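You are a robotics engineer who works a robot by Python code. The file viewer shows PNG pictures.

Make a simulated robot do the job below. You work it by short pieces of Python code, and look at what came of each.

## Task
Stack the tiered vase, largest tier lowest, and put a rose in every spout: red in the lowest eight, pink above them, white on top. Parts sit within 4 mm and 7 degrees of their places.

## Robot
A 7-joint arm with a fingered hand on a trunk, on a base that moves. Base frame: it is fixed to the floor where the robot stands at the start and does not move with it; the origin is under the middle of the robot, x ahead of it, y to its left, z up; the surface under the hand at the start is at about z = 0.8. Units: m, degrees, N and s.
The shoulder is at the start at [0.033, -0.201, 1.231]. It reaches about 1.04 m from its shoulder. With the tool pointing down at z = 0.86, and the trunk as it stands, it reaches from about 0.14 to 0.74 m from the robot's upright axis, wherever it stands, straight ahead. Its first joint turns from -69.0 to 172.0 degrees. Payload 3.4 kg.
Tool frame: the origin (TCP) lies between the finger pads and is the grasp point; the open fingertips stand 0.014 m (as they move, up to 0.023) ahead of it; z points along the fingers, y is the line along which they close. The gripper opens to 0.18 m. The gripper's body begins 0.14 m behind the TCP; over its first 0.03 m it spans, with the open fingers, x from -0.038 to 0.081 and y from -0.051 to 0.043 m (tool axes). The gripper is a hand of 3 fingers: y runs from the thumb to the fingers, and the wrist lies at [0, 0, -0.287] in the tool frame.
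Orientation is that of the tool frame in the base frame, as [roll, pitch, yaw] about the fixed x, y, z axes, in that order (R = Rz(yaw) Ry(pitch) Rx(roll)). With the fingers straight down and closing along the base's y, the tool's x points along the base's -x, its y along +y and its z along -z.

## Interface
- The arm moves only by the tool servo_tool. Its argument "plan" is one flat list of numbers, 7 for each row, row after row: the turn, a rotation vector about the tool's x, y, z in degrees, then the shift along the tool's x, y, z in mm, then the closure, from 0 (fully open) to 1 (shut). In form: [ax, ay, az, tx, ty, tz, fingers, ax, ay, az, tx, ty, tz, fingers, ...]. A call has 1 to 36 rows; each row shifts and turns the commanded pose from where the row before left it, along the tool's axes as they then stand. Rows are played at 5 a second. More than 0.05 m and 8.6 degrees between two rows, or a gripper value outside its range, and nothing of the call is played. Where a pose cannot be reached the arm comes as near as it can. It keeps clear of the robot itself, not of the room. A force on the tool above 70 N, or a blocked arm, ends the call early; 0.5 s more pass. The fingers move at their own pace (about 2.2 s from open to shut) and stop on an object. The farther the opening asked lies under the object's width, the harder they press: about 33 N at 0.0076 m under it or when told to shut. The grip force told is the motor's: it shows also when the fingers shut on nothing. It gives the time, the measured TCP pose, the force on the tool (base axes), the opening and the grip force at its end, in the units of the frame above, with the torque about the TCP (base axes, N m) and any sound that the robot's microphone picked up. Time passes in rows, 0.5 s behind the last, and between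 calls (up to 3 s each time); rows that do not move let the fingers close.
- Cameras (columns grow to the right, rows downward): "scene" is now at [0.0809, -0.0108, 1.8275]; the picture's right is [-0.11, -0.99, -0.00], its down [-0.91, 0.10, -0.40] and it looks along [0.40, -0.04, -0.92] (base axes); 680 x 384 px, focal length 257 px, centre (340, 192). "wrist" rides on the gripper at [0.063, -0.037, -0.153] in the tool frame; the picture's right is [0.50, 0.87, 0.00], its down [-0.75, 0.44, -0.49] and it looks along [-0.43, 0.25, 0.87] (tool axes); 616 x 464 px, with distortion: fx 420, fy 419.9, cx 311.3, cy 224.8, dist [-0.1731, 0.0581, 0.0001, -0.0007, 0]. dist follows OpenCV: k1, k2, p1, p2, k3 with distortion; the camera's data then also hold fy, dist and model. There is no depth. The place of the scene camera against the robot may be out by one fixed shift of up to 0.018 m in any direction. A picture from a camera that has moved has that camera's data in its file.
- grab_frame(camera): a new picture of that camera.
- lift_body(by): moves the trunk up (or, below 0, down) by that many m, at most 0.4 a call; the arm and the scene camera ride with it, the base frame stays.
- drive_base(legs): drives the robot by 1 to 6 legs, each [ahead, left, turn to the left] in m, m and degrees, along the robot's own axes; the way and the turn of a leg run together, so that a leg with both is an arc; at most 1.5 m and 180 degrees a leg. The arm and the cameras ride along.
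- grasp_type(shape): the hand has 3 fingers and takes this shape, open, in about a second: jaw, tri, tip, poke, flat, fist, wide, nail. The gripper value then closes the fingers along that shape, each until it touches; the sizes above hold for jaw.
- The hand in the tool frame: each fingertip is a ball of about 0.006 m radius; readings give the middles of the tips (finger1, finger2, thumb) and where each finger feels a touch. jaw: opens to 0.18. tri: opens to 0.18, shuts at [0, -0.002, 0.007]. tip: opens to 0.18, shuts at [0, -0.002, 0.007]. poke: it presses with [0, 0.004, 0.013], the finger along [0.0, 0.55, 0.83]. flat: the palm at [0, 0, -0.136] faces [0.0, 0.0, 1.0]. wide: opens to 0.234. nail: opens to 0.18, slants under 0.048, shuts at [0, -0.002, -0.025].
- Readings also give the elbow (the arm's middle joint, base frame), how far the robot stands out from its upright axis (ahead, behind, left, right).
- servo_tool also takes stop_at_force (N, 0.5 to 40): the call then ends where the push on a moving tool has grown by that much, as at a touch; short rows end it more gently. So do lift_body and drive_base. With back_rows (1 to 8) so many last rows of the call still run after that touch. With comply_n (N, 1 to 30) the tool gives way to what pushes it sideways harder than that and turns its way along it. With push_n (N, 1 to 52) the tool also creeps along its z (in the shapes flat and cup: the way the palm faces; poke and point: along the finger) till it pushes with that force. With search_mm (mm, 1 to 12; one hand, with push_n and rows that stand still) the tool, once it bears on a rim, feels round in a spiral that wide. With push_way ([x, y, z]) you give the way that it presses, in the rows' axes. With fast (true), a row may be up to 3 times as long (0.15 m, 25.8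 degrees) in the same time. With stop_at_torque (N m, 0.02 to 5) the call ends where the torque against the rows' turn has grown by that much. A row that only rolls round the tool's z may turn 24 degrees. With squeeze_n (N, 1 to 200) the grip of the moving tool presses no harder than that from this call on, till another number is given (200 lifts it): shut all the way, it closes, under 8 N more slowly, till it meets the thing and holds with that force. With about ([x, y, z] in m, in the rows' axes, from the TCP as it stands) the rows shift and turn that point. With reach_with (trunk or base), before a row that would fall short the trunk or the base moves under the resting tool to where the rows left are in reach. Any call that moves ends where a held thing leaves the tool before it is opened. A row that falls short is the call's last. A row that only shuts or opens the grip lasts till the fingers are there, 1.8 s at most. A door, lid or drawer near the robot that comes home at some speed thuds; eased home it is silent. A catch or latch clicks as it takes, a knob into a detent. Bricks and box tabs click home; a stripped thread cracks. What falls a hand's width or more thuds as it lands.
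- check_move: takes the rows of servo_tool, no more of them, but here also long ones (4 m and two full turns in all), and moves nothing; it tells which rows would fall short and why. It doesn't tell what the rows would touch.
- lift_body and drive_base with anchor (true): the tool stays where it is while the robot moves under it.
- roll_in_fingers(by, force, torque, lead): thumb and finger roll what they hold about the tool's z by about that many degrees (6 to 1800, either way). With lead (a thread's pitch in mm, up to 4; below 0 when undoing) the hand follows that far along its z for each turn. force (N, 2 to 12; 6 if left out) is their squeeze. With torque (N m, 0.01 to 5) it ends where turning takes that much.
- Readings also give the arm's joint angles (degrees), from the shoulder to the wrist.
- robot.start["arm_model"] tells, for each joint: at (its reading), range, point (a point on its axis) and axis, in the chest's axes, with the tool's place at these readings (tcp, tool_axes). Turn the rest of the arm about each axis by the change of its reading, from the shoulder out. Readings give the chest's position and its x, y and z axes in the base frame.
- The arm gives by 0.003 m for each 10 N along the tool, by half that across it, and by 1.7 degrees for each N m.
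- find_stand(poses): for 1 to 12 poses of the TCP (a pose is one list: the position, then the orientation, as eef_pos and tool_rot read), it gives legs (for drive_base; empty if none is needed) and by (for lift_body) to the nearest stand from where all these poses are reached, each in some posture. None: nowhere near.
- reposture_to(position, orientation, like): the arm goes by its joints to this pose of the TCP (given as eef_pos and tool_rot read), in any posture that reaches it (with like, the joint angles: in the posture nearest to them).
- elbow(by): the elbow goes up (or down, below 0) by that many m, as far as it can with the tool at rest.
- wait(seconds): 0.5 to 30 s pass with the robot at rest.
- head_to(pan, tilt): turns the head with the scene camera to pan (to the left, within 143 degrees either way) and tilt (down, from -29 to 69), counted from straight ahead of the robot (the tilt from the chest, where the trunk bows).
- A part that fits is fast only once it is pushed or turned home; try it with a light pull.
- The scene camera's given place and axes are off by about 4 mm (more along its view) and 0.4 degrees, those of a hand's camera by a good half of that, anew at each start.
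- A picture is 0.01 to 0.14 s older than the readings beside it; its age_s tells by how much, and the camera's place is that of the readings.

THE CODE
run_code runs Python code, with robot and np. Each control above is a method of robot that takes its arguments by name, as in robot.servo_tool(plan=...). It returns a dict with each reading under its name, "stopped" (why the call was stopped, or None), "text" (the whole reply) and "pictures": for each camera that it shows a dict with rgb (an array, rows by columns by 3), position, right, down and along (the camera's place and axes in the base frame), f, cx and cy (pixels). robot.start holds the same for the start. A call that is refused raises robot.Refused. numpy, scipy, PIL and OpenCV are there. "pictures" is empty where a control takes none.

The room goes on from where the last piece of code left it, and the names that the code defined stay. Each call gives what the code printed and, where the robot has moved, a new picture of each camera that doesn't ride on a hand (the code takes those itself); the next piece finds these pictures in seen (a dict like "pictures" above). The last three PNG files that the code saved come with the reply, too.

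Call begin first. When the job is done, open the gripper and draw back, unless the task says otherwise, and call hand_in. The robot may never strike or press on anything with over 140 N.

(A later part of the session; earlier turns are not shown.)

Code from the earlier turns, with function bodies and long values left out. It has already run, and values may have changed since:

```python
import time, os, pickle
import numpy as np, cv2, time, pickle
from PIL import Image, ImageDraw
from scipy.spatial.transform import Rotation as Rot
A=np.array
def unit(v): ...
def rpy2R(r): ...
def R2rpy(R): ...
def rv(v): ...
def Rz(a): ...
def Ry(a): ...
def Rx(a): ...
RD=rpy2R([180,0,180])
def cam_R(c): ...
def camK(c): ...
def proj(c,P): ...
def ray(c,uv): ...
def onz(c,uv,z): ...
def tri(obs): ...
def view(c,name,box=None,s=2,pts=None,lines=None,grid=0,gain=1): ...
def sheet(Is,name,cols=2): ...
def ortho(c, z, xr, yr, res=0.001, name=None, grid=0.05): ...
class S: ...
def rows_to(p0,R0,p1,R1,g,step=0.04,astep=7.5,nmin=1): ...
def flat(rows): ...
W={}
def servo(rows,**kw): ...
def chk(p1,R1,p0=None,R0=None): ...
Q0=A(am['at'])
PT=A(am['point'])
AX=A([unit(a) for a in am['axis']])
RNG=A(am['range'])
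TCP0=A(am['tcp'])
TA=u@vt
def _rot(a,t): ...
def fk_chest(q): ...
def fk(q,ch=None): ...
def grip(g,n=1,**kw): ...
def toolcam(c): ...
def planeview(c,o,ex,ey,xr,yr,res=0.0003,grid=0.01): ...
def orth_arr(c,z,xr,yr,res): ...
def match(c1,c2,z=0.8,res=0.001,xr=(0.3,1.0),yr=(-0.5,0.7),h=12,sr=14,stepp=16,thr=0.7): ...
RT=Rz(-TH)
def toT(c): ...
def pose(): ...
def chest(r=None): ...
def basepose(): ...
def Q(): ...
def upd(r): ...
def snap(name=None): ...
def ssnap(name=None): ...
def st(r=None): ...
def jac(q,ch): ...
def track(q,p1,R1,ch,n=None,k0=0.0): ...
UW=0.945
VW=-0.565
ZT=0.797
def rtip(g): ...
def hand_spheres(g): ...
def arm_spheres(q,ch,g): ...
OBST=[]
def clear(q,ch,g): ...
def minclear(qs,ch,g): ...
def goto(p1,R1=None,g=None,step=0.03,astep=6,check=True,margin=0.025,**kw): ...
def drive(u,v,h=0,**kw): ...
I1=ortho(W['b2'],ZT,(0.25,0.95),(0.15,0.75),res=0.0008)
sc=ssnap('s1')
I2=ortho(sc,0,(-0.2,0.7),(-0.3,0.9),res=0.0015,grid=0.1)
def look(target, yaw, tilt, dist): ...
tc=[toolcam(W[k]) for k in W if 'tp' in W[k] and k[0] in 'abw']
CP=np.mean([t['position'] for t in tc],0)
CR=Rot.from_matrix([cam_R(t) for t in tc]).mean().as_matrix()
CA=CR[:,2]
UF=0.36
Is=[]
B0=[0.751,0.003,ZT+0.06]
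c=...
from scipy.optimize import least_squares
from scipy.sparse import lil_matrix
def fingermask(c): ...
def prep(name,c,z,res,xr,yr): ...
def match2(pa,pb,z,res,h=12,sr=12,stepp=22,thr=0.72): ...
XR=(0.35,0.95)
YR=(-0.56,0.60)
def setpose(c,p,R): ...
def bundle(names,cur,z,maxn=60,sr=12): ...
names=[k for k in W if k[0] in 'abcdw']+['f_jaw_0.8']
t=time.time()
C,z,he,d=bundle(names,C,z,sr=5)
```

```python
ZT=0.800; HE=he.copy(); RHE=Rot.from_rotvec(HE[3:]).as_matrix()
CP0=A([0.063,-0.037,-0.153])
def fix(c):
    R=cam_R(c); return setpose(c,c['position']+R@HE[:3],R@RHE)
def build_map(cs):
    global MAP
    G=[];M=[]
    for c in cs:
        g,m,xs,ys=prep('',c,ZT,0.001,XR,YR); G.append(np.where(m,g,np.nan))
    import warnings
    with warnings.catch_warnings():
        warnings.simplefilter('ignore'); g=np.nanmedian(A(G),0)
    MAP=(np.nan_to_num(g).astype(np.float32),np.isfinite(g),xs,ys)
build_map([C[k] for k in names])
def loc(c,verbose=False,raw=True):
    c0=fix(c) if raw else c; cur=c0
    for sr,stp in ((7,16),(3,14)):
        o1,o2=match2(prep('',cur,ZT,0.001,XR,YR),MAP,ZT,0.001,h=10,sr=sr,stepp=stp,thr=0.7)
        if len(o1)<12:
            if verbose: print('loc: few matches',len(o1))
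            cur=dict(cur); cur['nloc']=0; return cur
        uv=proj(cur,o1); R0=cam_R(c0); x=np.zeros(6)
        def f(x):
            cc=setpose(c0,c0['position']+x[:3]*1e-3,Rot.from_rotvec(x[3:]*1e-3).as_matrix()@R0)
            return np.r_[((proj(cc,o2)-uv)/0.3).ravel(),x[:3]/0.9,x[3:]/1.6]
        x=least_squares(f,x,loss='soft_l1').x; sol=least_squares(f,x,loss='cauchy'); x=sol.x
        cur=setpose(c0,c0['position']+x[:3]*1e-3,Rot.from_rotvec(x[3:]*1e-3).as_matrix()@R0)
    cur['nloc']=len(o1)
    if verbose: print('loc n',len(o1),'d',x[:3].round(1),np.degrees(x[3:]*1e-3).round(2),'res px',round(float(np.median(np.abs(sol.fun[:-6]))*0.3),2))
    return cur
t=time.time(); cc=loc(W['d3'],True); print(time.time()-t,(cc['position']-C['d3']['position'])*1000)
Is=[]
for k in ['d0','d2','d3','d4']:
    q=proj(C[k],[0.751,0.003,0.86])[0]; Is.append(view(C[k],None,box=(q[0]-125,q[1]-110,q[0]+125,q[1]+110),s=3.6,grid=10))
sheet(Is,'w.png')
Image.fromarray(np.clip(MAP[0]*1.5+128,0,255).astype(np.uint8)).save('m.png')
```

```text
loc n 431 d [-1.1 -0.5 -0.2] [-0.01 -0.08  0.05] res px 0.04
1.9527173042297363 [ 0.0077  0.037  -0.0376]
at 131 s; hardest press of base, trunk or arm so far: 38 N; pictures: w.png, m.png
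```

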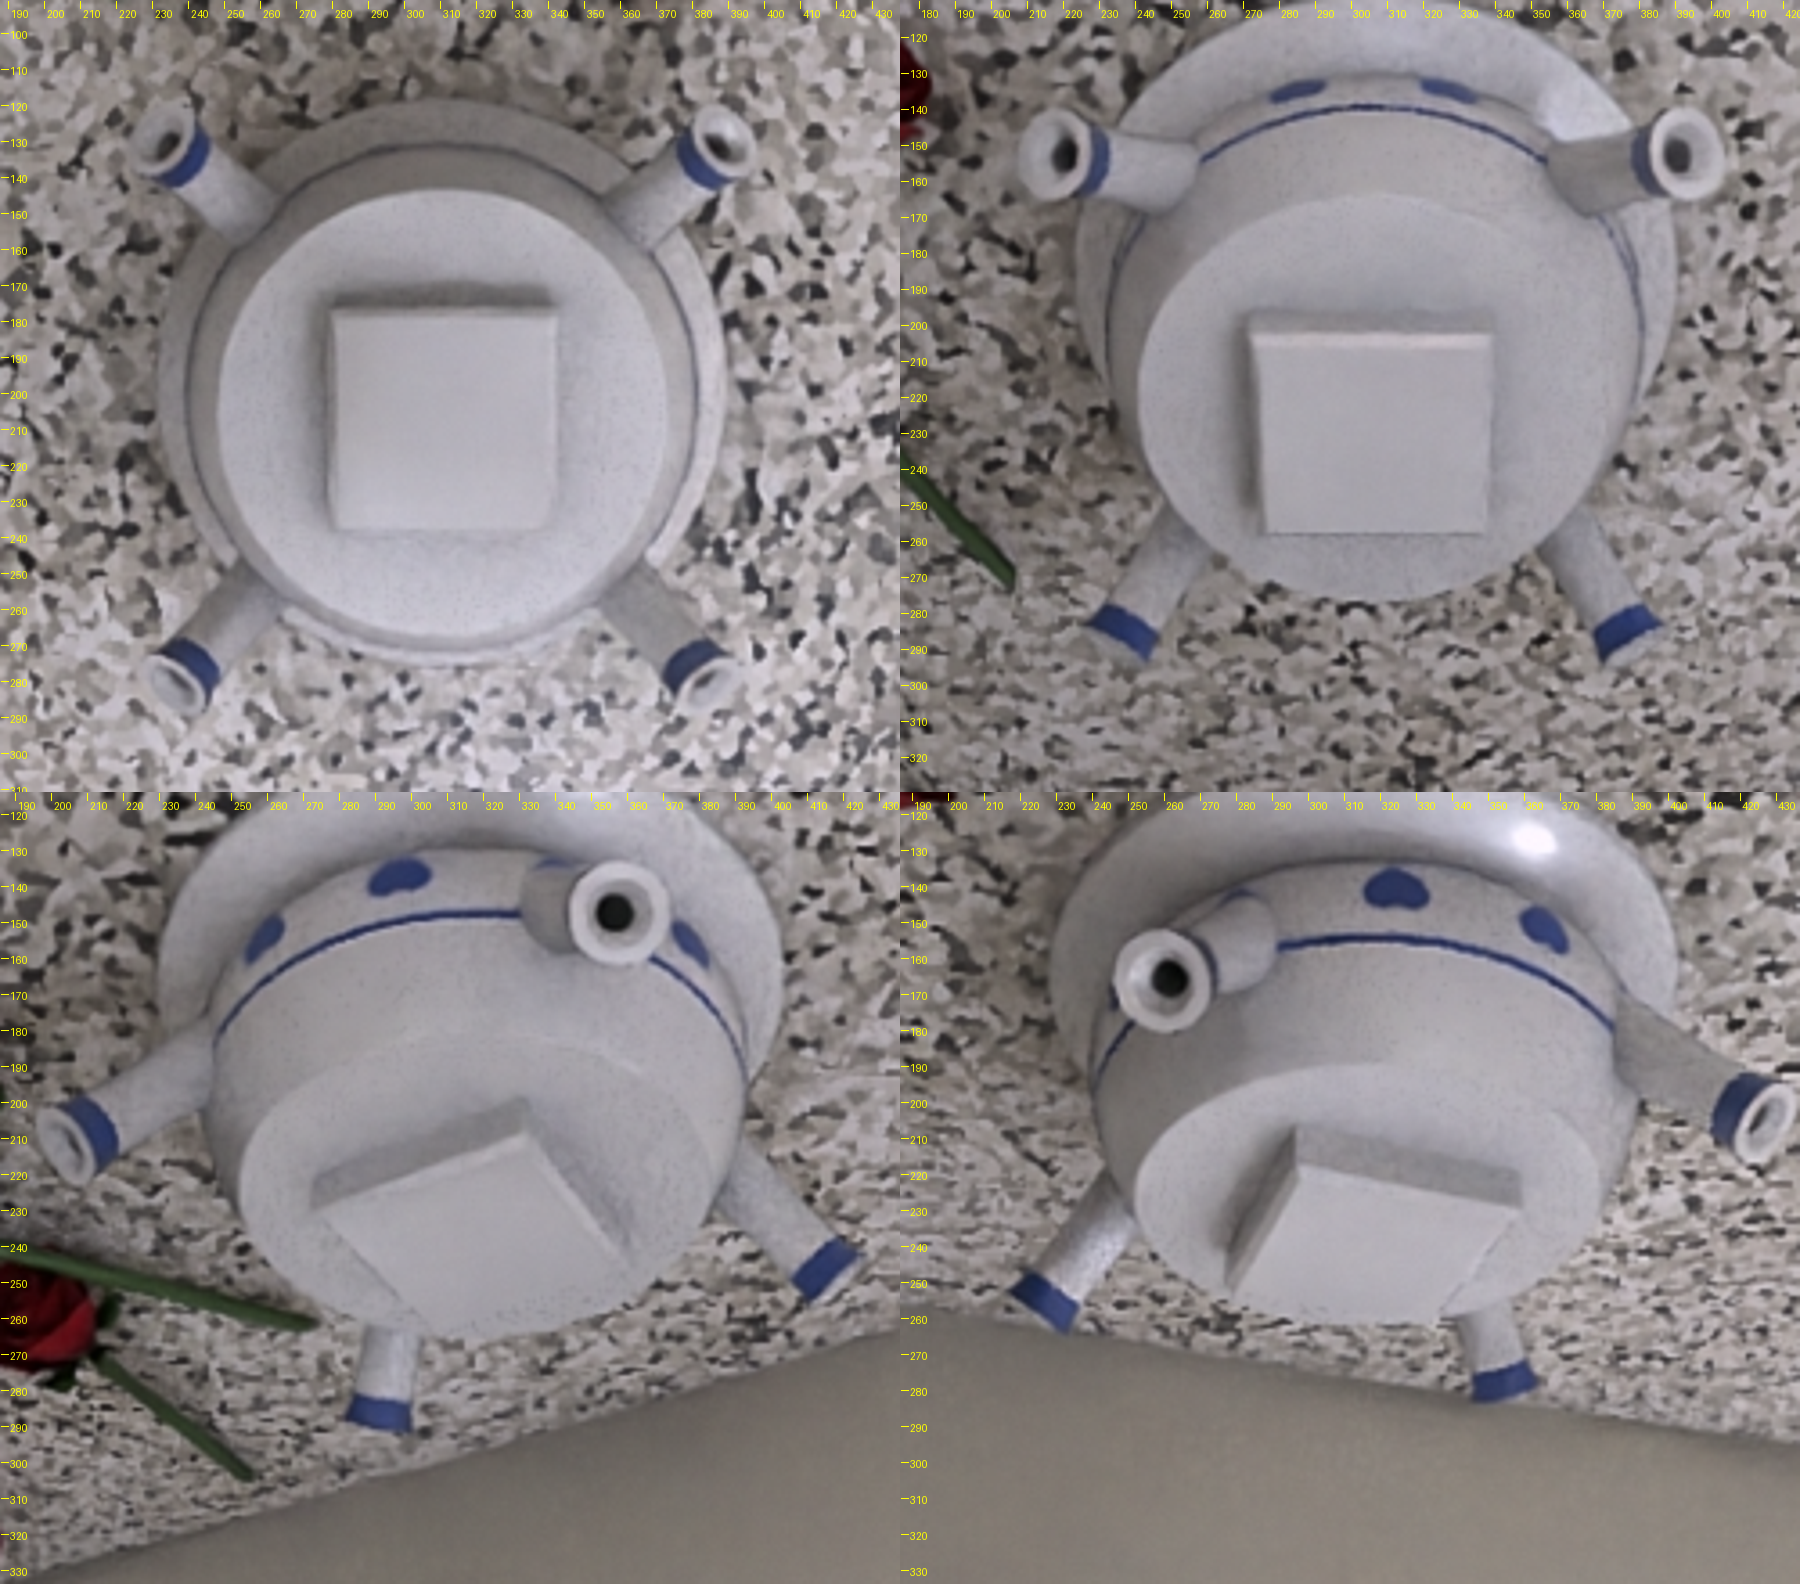

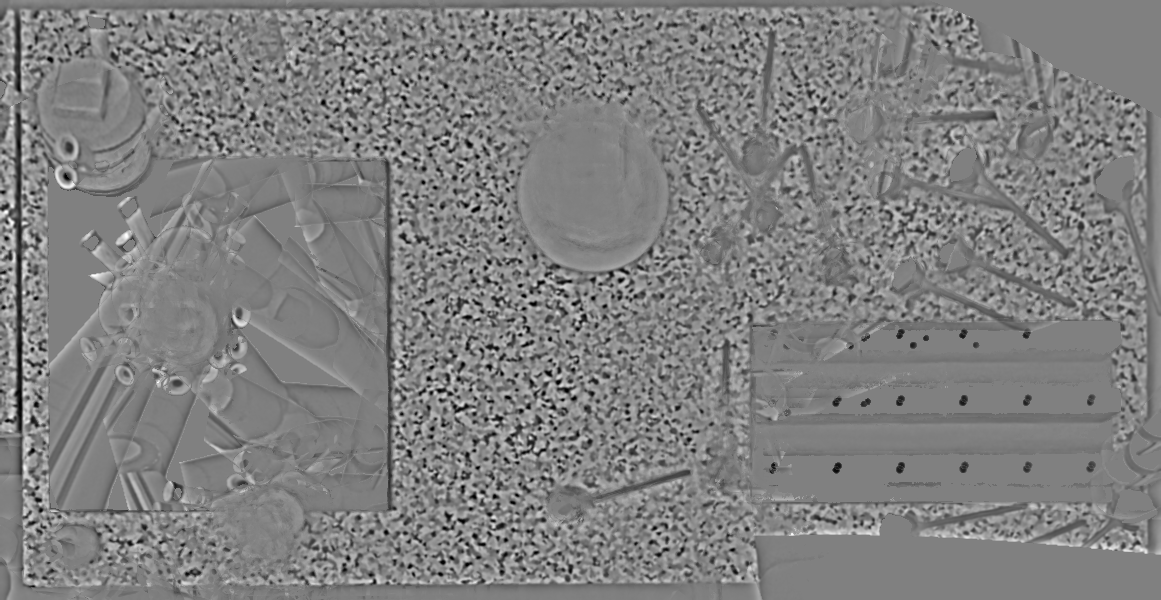

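```python
SH={}
def zooms(cs,P,name,hw=125,hh=110,s=3.6,cols=2,pts=None,lines=None,grid=0,gain=1):
    Is=[];L=[]
    for c in cs:
        q=proj(c,P)[0]; x0=int(round(q[0]-hw)); y0=int(round(q[1]-hh))
        Is.append(view(c,None,box=(x0,y0,x0+2*hw,y0+2*hh),s=s,grid=grid,pts=pts,lines=lines,gain=gain)); L.append((c,x0,y0))
    SH[name]=(L,Is[0].size,s,cols)
    sheet(Is,name,cols)
def sp(x,y,name='w.png'):
    L,(w,h),s,cols=SH[name]; k=int(y//h)*cols+int(x//w); c,x0,y0=L[k]
    return c,((x%w+.5)/s-.5+x0,(y%h+.5)/s-.5+y0)
def tr(*xy,name='w.png'):
    X,e=tri([sp(x,y,name) for x,y in xy]); print((X*1000).round(1),e); return X
zooms([C[k] for k in ['d0','d2','d3','d4']],[0.751,0.003,0.86],'w.png')
print('mouths')
mFL=tr((708,690),(1687,154),(619,913),(1762,1118))
mFR=tr((724,143),(1054,154),(65,1143),(1164,981))
print('tenon')
t1=tr((555,530),(1492,347),(527,1133),(1520,1208))
t2=tr((555,317),(1258,347),(318,1208),(1300,1166))
t3=tr((333,317),(1267,533),(1228,1294))
t4=tr((334,529),(1482,533),(630,1262),(1442,1314))
print('tenon foot')
tr((527,1098),(1521,1177)); tr((312,1178),(1297,1127))
print('throat')
tr((615,913),(1676,155)); tr((1065,155),(1170,979),(718,148))
```

```text
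mouths
[691.4  69.  867.6] [1.2, 0.3, 0.6, 1.2]
[691.3 -54.4 867.9] [0.4, 0.5, 0.5, 0.2]
tenon
[728.9  31.5 873.9] [1.5, 2.8, 0.7, 1.0]
[729.2 -16.1 873.9] [0.9, 2.6, 1.4, 0.7]
[776.4 -16.2 876. ] [0.5, 1.0, 1.4]
[776.7  32.2 873.1] [1.3, 1.7, 0.7, 2.6]
tenon foot
[728.2  32.4 865.1] [0.3, 0.3]
[727.2 -17.8 865.4] [0.0, 0.0]
throat
[692.8  67.5 865.7] [0.3, 0.3]
[692.4 -53.  866.2] [0.1, 0.1, 0.1]
at 131 s; hardest press of base, trunk or arm so far: 38 N; pictures: w.png
```

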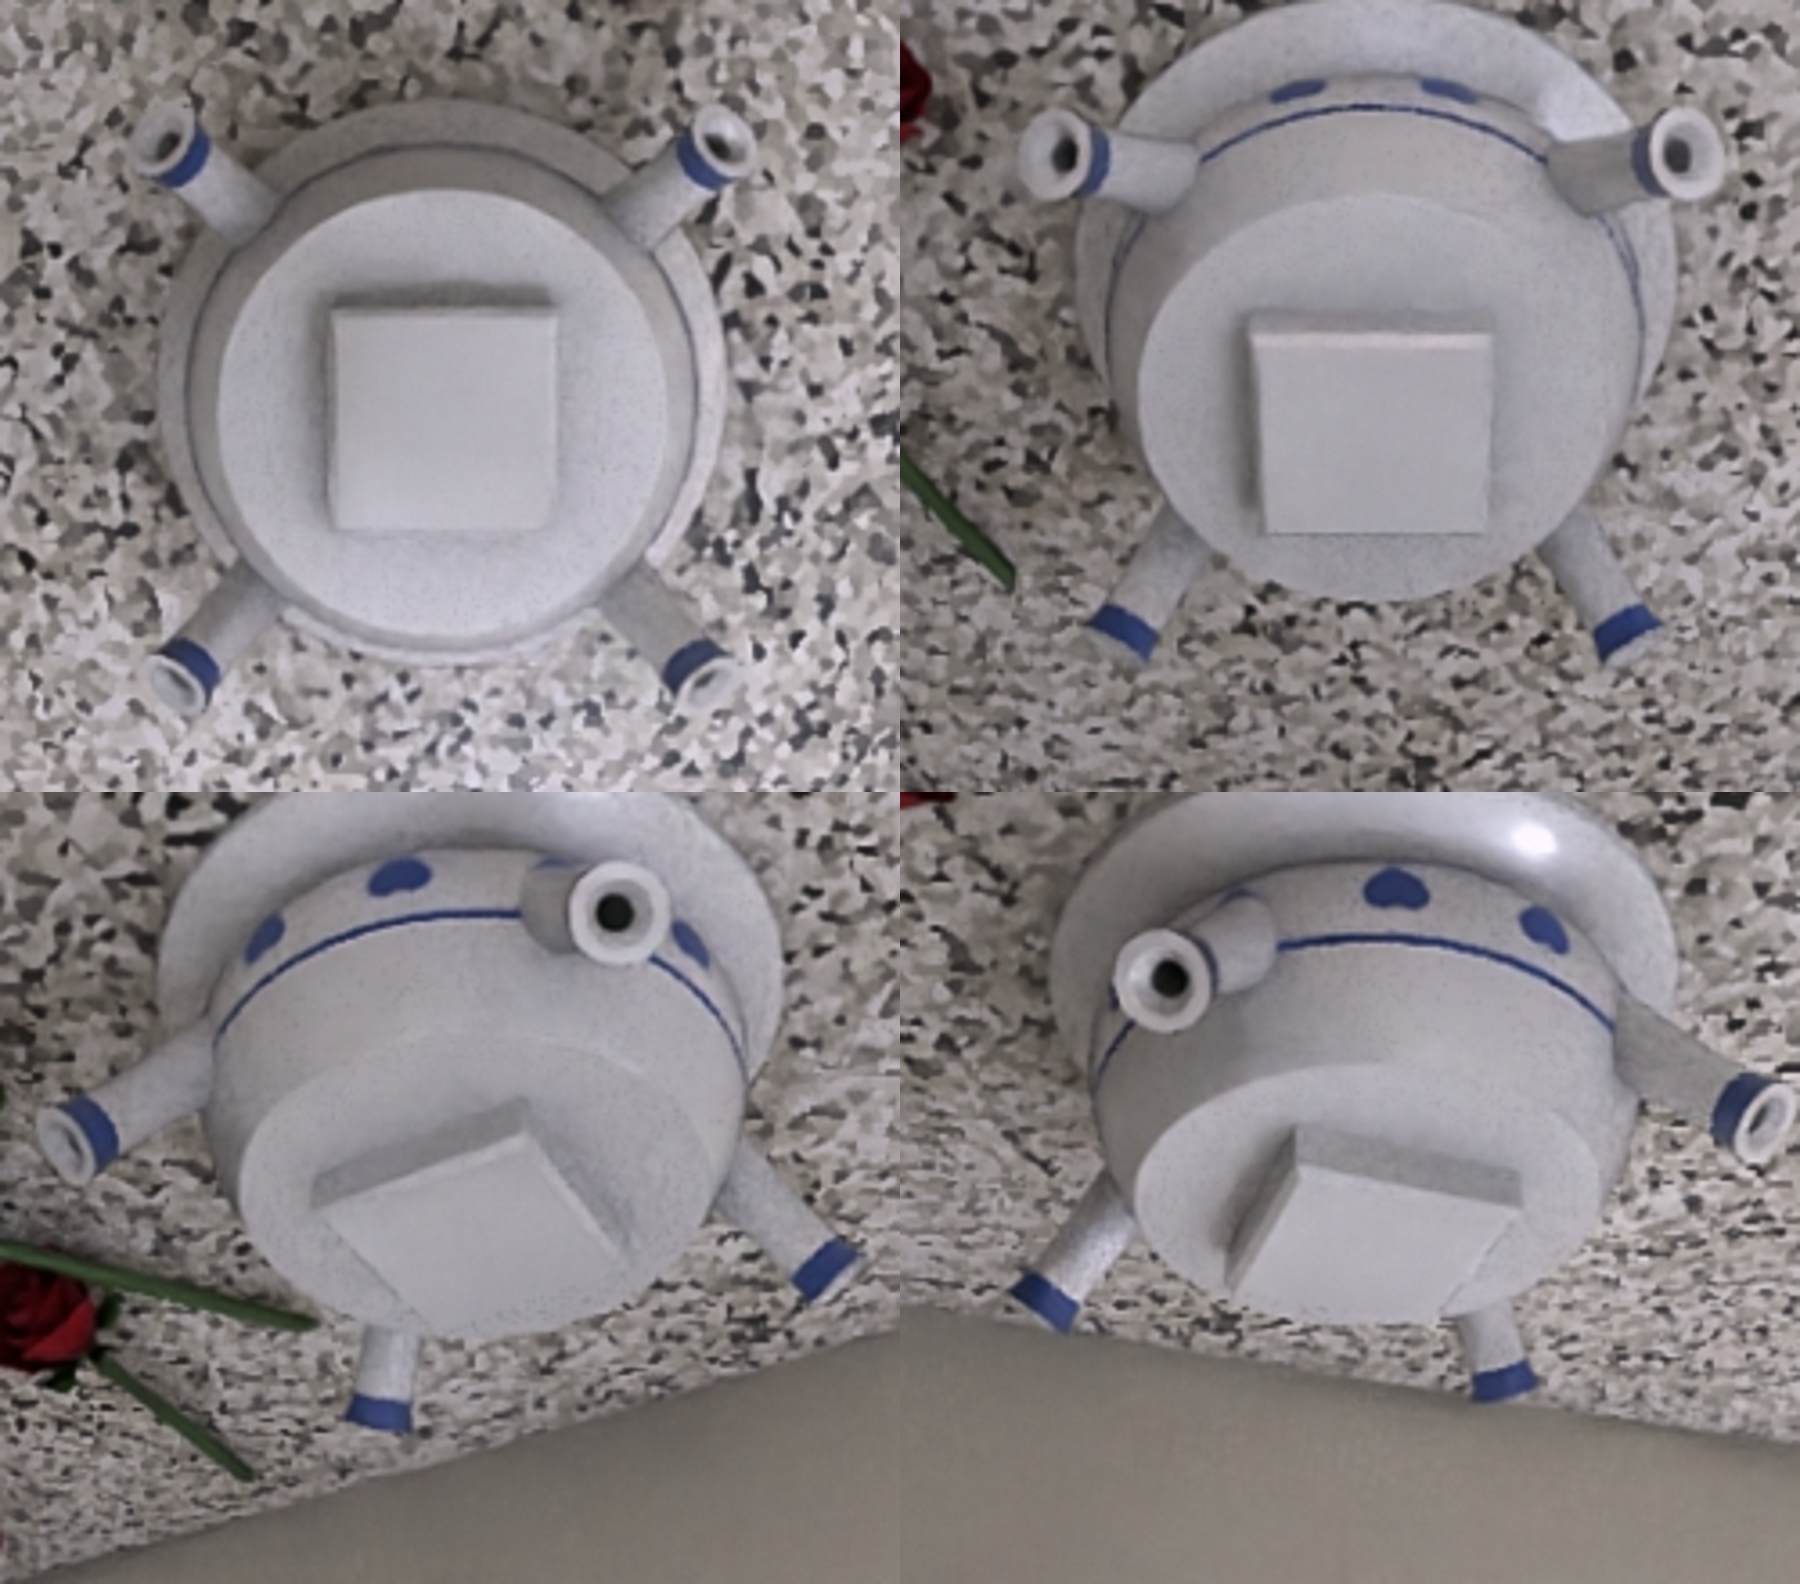

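```python
VB=A([0.753,0.0075,0.8])
e1=unit([1,1,0]); e2=unit([1,-1,0])
Is=[planeview(C['d3'],VB,e1,[0,0,-1],(-0.11,0.11),(-0.10,0.01),res=0.00025),planeview(C['d4'],VB,e2,[0,0,-1],(-0.11,0.11),(-0.10,0.01),res=0.00025),
    planeview(C['w0'],VB,e1,[0,0,-1],(-0.11,0.11),(-0.10,0.01),res=0.00025),planeview(C['a2'],VB,e2,[0,0,-1],(-0.11,0.11),(-0.10,0.01),res=0.00025)]
sheet(Is,'p.png')
print(robot.check_move.__doc__)
print(S.r['text'])
```

```text
None
clock: 130.6
eef_pos: [0.6215, 0.0309, 0.9413]
tool_rot: [166.3, 21.9, 174.1]
contact_force: [-0.1, 0.2, 0.3]
moment: [-0.01, 0.0, 0.0]
gripper_width: 0.1789
gripper_force: 0.0
shape: jaw
fingertips: [[0.0827, 0.0479, 0.0076], [-0.0833, 0.0481, 0.0067], [0.0005, -0.0964, 0.0071]]
joint angles: [11.7, 69.4, 5.4, 100.1, -103.1, 82.4, 108.3]
elbow: [0.1885, -0.1424, 1.1022]
joints allow a turn about the tool's z of: [80.0, -280.0]
trunk travel left (down, up): [-0.333, 0.209]
robot x, y, heading: [0.0373, 0.4054, 6.8]
stands out: [0.632, 0.277, 0.264, 0.644]
chest position: [0.0511, 0.4005, 1.2263]
chest axes: [[0.9915, 0.1208, -0.0482], [-0.1206, 0.9927, 0.0063], [0.0486, -0.0004, 0.9988]]
head pan, tilt: [0.0, 68.8]
hardest press of base, trunk or arm so far: 38 N
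stops so far: 1
at 131 s; hardest press of base, trunk or arm so far: 38 N; pictures: p.png
```

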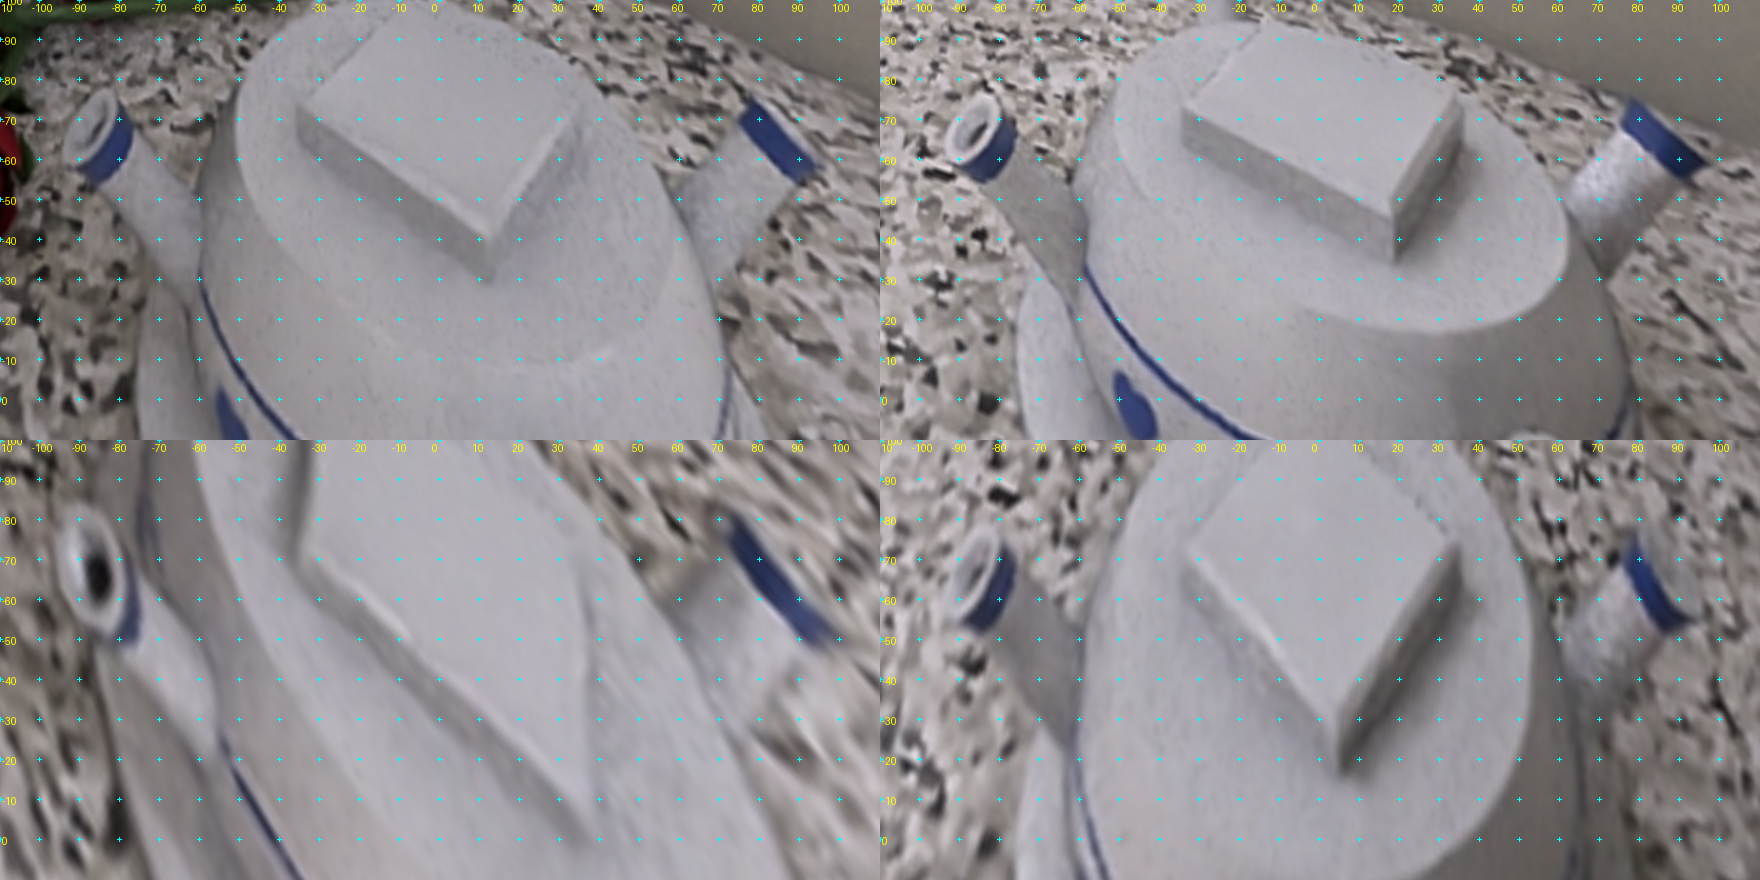

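```python
import shutil, importlib
print(shutil.which('gcc'),shutil.which('cc'),os.cpu_count(),[m for m in ['numba','jax','torch','matplotlib','skimage'] if importlib.util.find_spec(m)])
KX=A([[[0,-a[2],a[1]],[a[2],0,-a[0]],[-a[1],a[0],0]] for a in AX]); KX2=KX@KX
def fkb(q,cp,Cm):
    # q (N,7); cp (3,) or (N,3); Cm (3,3) or (N,3,3)
    N=len(q); R=np.broadcast_to(Cm,(N,3,3)).copy(); t=np.broadcast_to(cp,(N,3)).copy()
    pts=np.empty((N,7,3)); axs=np.empty((N,7,3)); th=np.radians(q-Q0); s_=np.sin(th); c_=1-np.cos(th)
    for i in range(7):
        pts[:,i]=R@PT[i]+t; axs[:,i]=R@AX[i]
        R=R@(np.eye(3)+s_[:,i,None,None]*KX[i]+c_[:,i,None,None]*KX2[i]); t=pts[:,i]-R@PT[i]
    return R@TCP0+t,R@TA,pts,axs
def rerr(Rt,R):
    M=Rt@R.transpose(0,2,1); v=0.5*np.stack([M[:,2,1]-M[:,1,2],M[:,0,2]-M[:,2,0],M[:,1,0]-M[:,0,1]],1)
    s_=np.linalg.norm(v,axis=1); a=np.arctan2(s_,(np.trace(M,axis1=1,axis2=2)-1)/2)
    return v*(a/np.maximum(s_,1e-9))[:,None]
def ikb(q,pt,Rt,cp,Cm,iters=30,lam=2e-3,lim=True,maxs=25):
    q=q.copy()
    for it in range(iters):
        p,R,pts,axs=fkb(q,cp,Cm); e=np.concatenate([pt-p,rerr(Rt,R)*0.3],1)
        J=np.concatenate([np.cross(axs,p[:,None]-pts),axs*0.3],2)  # N,7,6
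        l=lam if it<iters-4 and iters>8 else 1e-5
        dq=np.degrees((J@np.linalg.solve(J.transpose(0,2,1)@J+l*np.eye(6),e[...,None]))[...,0])
        dq*=np.minimum(1,maxs/np.maximum(np.abs(dq).max(1),1e-9))[:,None]; q+=dq
        if lim: q=np.clip(q,RNG[:,0],RNG[:,1])
    p,R,pts,axs=fkb(q,cp,Cm)
    return q,np.linalg.norm(pt-p,axis=1)+0.3*np.linalg.norm(rerr(Rt,R),axis=1)
def jmargin(q): return np.minimum(q-RNG[:,0],RNG[:,1]-q).min(-1)
def armsph(q,cp,Cm):
    p,R,pts,axs=fkb(q,cp,Cm); sh,el,wr=pts[:,1],pts[:,3],pts[:,5]
    f0=pts[:,4]+axs[:,4]*((wr-pts[:,4])*axs[:,4]).sum(1)[:,None]
    Cs=[sh,el,wr,f0]+[sh+(el-sh)*t for t in (0.3,0.55,0.8)]+[pts[:,4]+(f0-pts[:,4])*t for t in (0,0.33,0.66)]+[p-0.23*R[:,:,2]]
    return np.stack(Cs,1),A([0.105,0.095,0.065,0.06,.07,.07,.07,.06,.055,.055,0.05])
def armclear(q,cp,Cm,detail=False):
    Cs,r=armsph(q,cp,Cm)
    d={'back':(UW-Cs[...,0]-r).min(1),'right':(Cs[...,1]-r-VW).min(1),
       'table':(np.hypot(np.maximum(UF-Cs[...,0],0),np.maximum(Cs[...,2]-(ZT+0.035),0))-r).min(1)}
    for k,(u,v,rr,zt) in enumerate(OBST):
        d['o%d'%k]=(np.hypot(np.maximum(np.hypot(Cs[...,0]-u,Cs[...,1]-v)-rr,0),np.maximum(Cs[...,2]-zt,0))-r).min(1)
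    # own column / head
    L=np.einsum('nkj,nji->nki',Cs[:,1:]-np.broadcast_to(cp,(len(q),3))[:,None],np.broadcast_to(Cm,(len(q),3,3)))
    d['self']=(np.hypot(np.hypot(L[...,0],L[...,1]),np.maximum(L[...,2]-0.7,0))-0.10-r[1:]).min(1)
    return d if detail else np.min(list(d.values()),0)
def chest_at(u,v,h,z):
    Rh=Rz(h); return A([u,v,0])+Rh@A([0.0167+(z-1.231)*0.0,-0.003,z]),Rh@Ry(2.7)
RNDM=np.random.default_rng(1)
def iksols(p,R,ch,n=400):
    q=RNDM.uniform(RNG[:,0]+15,RNG[:,1]-15,(n,7)); q,e=ikb(q,A(p,float),R,*ch); return q[e<5e-4]
t=time.time(); ch=chest()
q=iksols([0.6,0.3,1.05],Rz(90)@RD,ch); print(time.time()-t,len(q))
m=jmargin(q); cl=armclear(q,*ch); o=np.argsort(-m)
for i in o[:40:4]: print(q[i].round(0),m[i].round(0),cl[i].round(3))
print(Q())
```

```text
None None 2 []
0.07149291038513184 92
[ 120.   35. -113.   94.  -68.   83.   53.] 32.0 0.108
[ 122.   36. -107.  115.  112.  -82. -107.] 29.0 0.108
[ 116.   38. -100.  115.  108.  -87. -105.] 28.0 0.112
[110.  37. -98.  93. -76.  92.  56.] 23.0 0.112
[108.  37. -95.  93. -78.  94.  56.] 21.0 0.112
[ 105.   39.  -87.  115.  103.  -96. -103.] 19.0 0.115
[103.  37. -89.  93. -81.  98.  57.] 17.0 0.113
[ 142.   24. -132.  113.  128.  -63. -118.] 15.0 0.085
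[ 142.   24. -133.  113.  129.  -62. -118.] 14.0 0.084
[ 136.   28. -136.   95.  -52.   69.   45.] 11.0 0.094
[  11.7   69.4    5.4  100.1 -103.1   82.4  108.3]
at 131 s; hardest press of base, trunk or arm so far: 38 N; pictures: none, as the robot has not moved
```

```python
def settle(n=2): return servo([[0,0,0,0,0,0,S.g]]*n)
def trackb(q,p1,R1,ch,n=None):
    q=A(q,float)[None]; p0,R0,_,_=fkb(q,*ch); p0=p0[0];R0=R0[0]; dv=Rot.from_matrix(R1@R0.T).as_rotvec()
    if n is None: n=int(max(2,np.linalg.norm(p1-p0)/0.02,np.linalg.norm(dv)/0.06))
    out=[]
    for i in range(1,n+1):
        q,e=ikb(q,p0+(p1-p0)*i/n,Rot.from_rotvec(dv*i/n).as_matrix()@R0,*ch,iters=3,lim=False); out.append(q[0])
    return A(out),e[0]
def handwall(p,R,g):
    hc,hr=hand_spheres(g); Cs=np.einsum('nij,kj->nki',R,hc)+p[:,None]
    return min((UW-Cs[...,0]-hr).min(),(Cs[...,1]-hr-VW).min()),(Cs[...,2]-hr).min()
def goto(p1,R1=None,g=None,step=0.03,astep=6,check=True,margin=0.025,jm=8,hm=0.008,hold=2,**kw):
    p,R=pose(); p1=A(p1,float)
    if R1 is None: R1=R
    if g is None: g=S.g
    if check:
        ch=chest(); pf,Rf,_,_=fk(Q(),ch)
        qs,e=trackb(Q(),p1+(pf-p),R1,ch); d={k:round(float(v.min()),3) for k,v in armclear(qs,*ch,detail=True).items()}
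        ps,Rs,_,_=fkb(qs,*ch); hw,hz=handwall(ps-(pf-p),Rs,min(g,S.g))
        m=jmargin(qs).min()
        if min(d.values())<margin or hw<hm or e>0.002 or m<min(jm,jmargin(Q())-1):
            print('NOT MOVED:',d,'hand',round(hw,3),'e',round(e,4),'jm',m.round(1),qs[-1].round(0)); return None
        t=chk(p1,R1)
        if not t.startswith('every row is in reach'):
            print('NOT MOVED:',t.split('\n')[0]); return None
    r=servo(rows_to(p,R,p1,R1,g,step,astep)+[[0,0,0,0,0,0,g]]*hold,**kw)
    p,R=pose(); e=np.linalg.norm(p-p1); ea=np.degrees(Rot.from_matrix(R.T@R1).magnitude())
    if (e>0.004 or ea>1.5) and not r['stopped']: print('goto error',p-p1,ea)
    if check and not r['stopped'] and np.abs(Q()-qs[-1]).max()>12: print('posture differs',Q(),qs[-1].round(0))
    return r
def bestq(p,R,ch=None,near=None,wn=0.05,n=600):
    ch=ch or chest(); q=iksols(p,R,ch,n)
    if not len(q): return None
    sc=np.minimum(jmargin(q),35)+300*np.minimum(armclear(q,*ch),0.08)
    if near is not None: sc=sc-wn*np.abs(q-near).sum(1)
    return q[sc.argmax()]
def jpath(q0,q1,ch,g,n=30):
    qs=q0+(q1-q0)*np.linspace(0,1,n)[:,None]; ps,Rs,_,_=fkb(qs,*ch); hw,hz=handwall(ps,Rs,g)
    return armclear(qs,*ch).min(),hw,hz,ps,Rs
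def repos(p,R,q=None,zmin=0.92):
    ch=chest(); p=A(p,float)
    if q is None: q=bestq(p,R,ch,near=Q())
    if q is None: print('no ik'); return None
    ac,hw,hz,ps,Rs=jpath(Q(),q,ch,S.g)
    if ac<0.03 or hw<0.02 or hz<zmin: print('NOT MOVED (repos)',q.round(0),round(ac,3),round(hw,3),round(hz,3)); return None
    r=upd(robot.reposture_to(position=[float(x) for x in RT.T@p],orientation=[float(x) for x in R2rpy(RT.T@R)],like=[float(x) for x in q]))
    if r['stopped']: print('STOP',r['stopped'])
    if np.abs(Q()-q).max()>10: print('posture differs',Q(),q.round(0))
    return r
OBST=[(0.753,0.0075,0.1,0.89),(0.82,0.5,0.09,0.90),(0.62,0.41,0.09,0.9),(0.44,0.31,0.08,0.9),(0.40,0.52,0.03,0.9)]
r=goto([0.58,0.02,1.10]); st()
r=repos([0.6,0.3,1.10],Rz(60)@RD); st()
```

```text
t 132.9 p [0.58   0.0173 1.0996] rpy [166.3  21.9 167.1] F [-0.7  0.5  0.7] w 0.1789 gf 0.1 J [41.1, 73.9, -6.1, 109.3, -94.3, 99.8, 124.1] elb [ 0.212 -0.171  1.16 ] base [ 0.086  0.398 -0.2  ] 
t 137.1 p [0.6007 0.2998 1.1014] rpy [ 179.8    0.2 -119.9] F [ 0.1  0.6 -0.3] w 0.1789 gf 0.1 J [126.9, 34.3, -114.8, 92.3, -62.4, 85.6, 80.6] elb [0.401 0.004 1.404] base [ 0.086  0.398 -0.2  ]
at 137 s; hardest press of base, trunk or arm so far: 38 N; pictures: scene
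```

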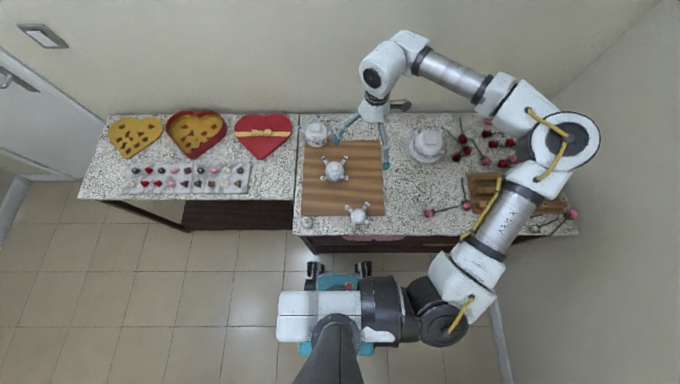

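```python
def handobs(ps,Rs,g):
    hc,hr=hand_spheres(g); Cs=np.einsum('nij,kj->nki',Rs,hc)+ps[:,None]
    d=[(Cs[...,2]-hr-ZT-0.04).min()]
    for (u,v,rr,zt) in OBST: d.append((np.hypot(np.maximum(np.hypot(Cs[...,0]-u,Cs[...,1]-v)-rr,0),np.maximum(Cs[...,2]-zt,0))-hr).min())
    return min(d)
def interp(p0,R0,p1,R1,n=20):
    t=np.linspace(0,1,n); dv=Rot.from_matrix(R1@R0.T).as_rotvec()
    return p0+(p1-p0)*t[:,None],Rot.from_rotvec(dv*t[:,None]).as_matrix()@R0
def free(p1,R1,**kw):
    p,R=pose(); d=handobs(*interp(p,R,A(p1,float),R1),S.g)
    if d<0.012: print('NOT MOVED: hand near things',round(d,3),A(p1).round(3)); return None
    return goto(p1,R1,**kw)
r=drive(0.085,0.62); st()
T2=[0.815,0.50,0.84]; T3=[0.62,0.41,0.84]; T4=[0.44,0.31,0.84]; T5=[0.405,0.52,0.84]
views=[('e0',T2,30,48,0.33),('e1',T2,60,35,0.30),('e2',T2,10,25,0.29),('e3',T2,-15,40,0.31),('e4',T3,0,10,0.28),('e5',T3,60,45,0.32),('e6',T3,110,35,0.30),('e7',T3,20,50,0.34)]
for nm,tg,yaw,tilt,dist in views:
    p,R=look(tg,yaw,tilt,dist)
    r=free(p,R)
    if r is None: continue
    st(); C[nm]=loc(snap(nm),True)
zooms([C[k] for k in ['e0','e1','e2','e3'] if k in C],T2,'w.png')
zooms([C[k] for k in ['e4','e5','e6','e7'] if k in C],T3,'w3.png')
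```

```text
t 139.2 p [0.5978 0.5187 1.1002] rpy [ 179.6    0.3 -119.9] F [1.  0.3 0.4] w 0.1789 gf 0.1 J [126.9, 34.5, -114.8, 92.4, -62.5, 85.6, 80.6] elb [0.397 0.223 1.402] base [0.076 0.621 0.2  ] 
NOT MOVED: hand near things 0.01 [0.751 0.389 0.939]
t 142.4 p [0.8141 0.4181 0.9429] rpy [ 177.5    4.6 -119.9] F [-0.1 -0.2 -0.2] w 0.1789 gf 0.0 J [102.5, 25.6, -117.3, 42.7, -62.0, 79.8, 42.2] elb [0.473 0.281 1.266] base [0.076 0.622 0.2  ] 
loc n 114 d [-0.2 -1.1  0.6] [-0.   -0.07  0.04] res px 0.12
t 144.7 p [0.7679 0.461  0.9415] rpy [-177.8   -3.9 -170.3] F [-0.8 -0.2  0. ] w 0.1789 gf 0.1 J [109.1, 21.2, -126.7, 53.3, -60.4, 80.3, 103.8] elb [0.478 0.305 1.305] base [0.076 0.622 0.2  ] 
loc n 136 d [-0.9 -0.7  1.8] [-0.06 -0.04  0.09] res px 0.08
t 146.4 p [0.7176 0.4741 0.943 ] rpy [174.7   8.9 164.7] F [ 0.6 -1.4  0.2] w 0.1789 gf 0.1 J [116.9, 34.8, -126.8, 84.6, -72.2, 61.4, 146.4] elb [0.429 0.219 1.341] base [0.076 0.622 0.2  ] 
loc n 161 d [ 0.3 -0.1  1.2] [-0.03 -0.01  0.08] res px 0.07
NOT MOVED: hand near things 0.002 [0.593 0.395 0.948]
t 149.4 p [0.6197 0.2926 0.9394] rpy [ 172.1   13.3 -120.9] F [-0.3 -0.7  0.1] w 0.1789 gf 0.0 J [110.6, 65.7, -119.6, 87.1, -66.9, 73.1, 44.7] elb [0.297 0.082 1.279] base [0.076 0.622 0.2  ] 
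loc n 81 d [-0.1 -1.9 -0.2] [ 0.18  0.02 -0.04] res px 0.11
t 151.7 p [0.6852 0.3542 0.941 ] rpy [177.2   4.9 -70.3] F [-0.4  0.9 -0.1] w 0.1789 gf 0.1 J [106.6, 45.6, -116.2, 74.0, -70.9, 80.1, 3.7] elb [0.398 0.164 1.293] base [0.076 0.622 0.2  ] 
loc n 78 d [-0.  -0.8  0.4] [ 0.05  0.04 -0.07] res px 0.08
NOT MOVED: hand near things 0.01 [0.53  0.304 0.941]
at 152 s; hardest press of base, trunk or arm so far: 38 N; pictures: scene, w.png, w3.png
```

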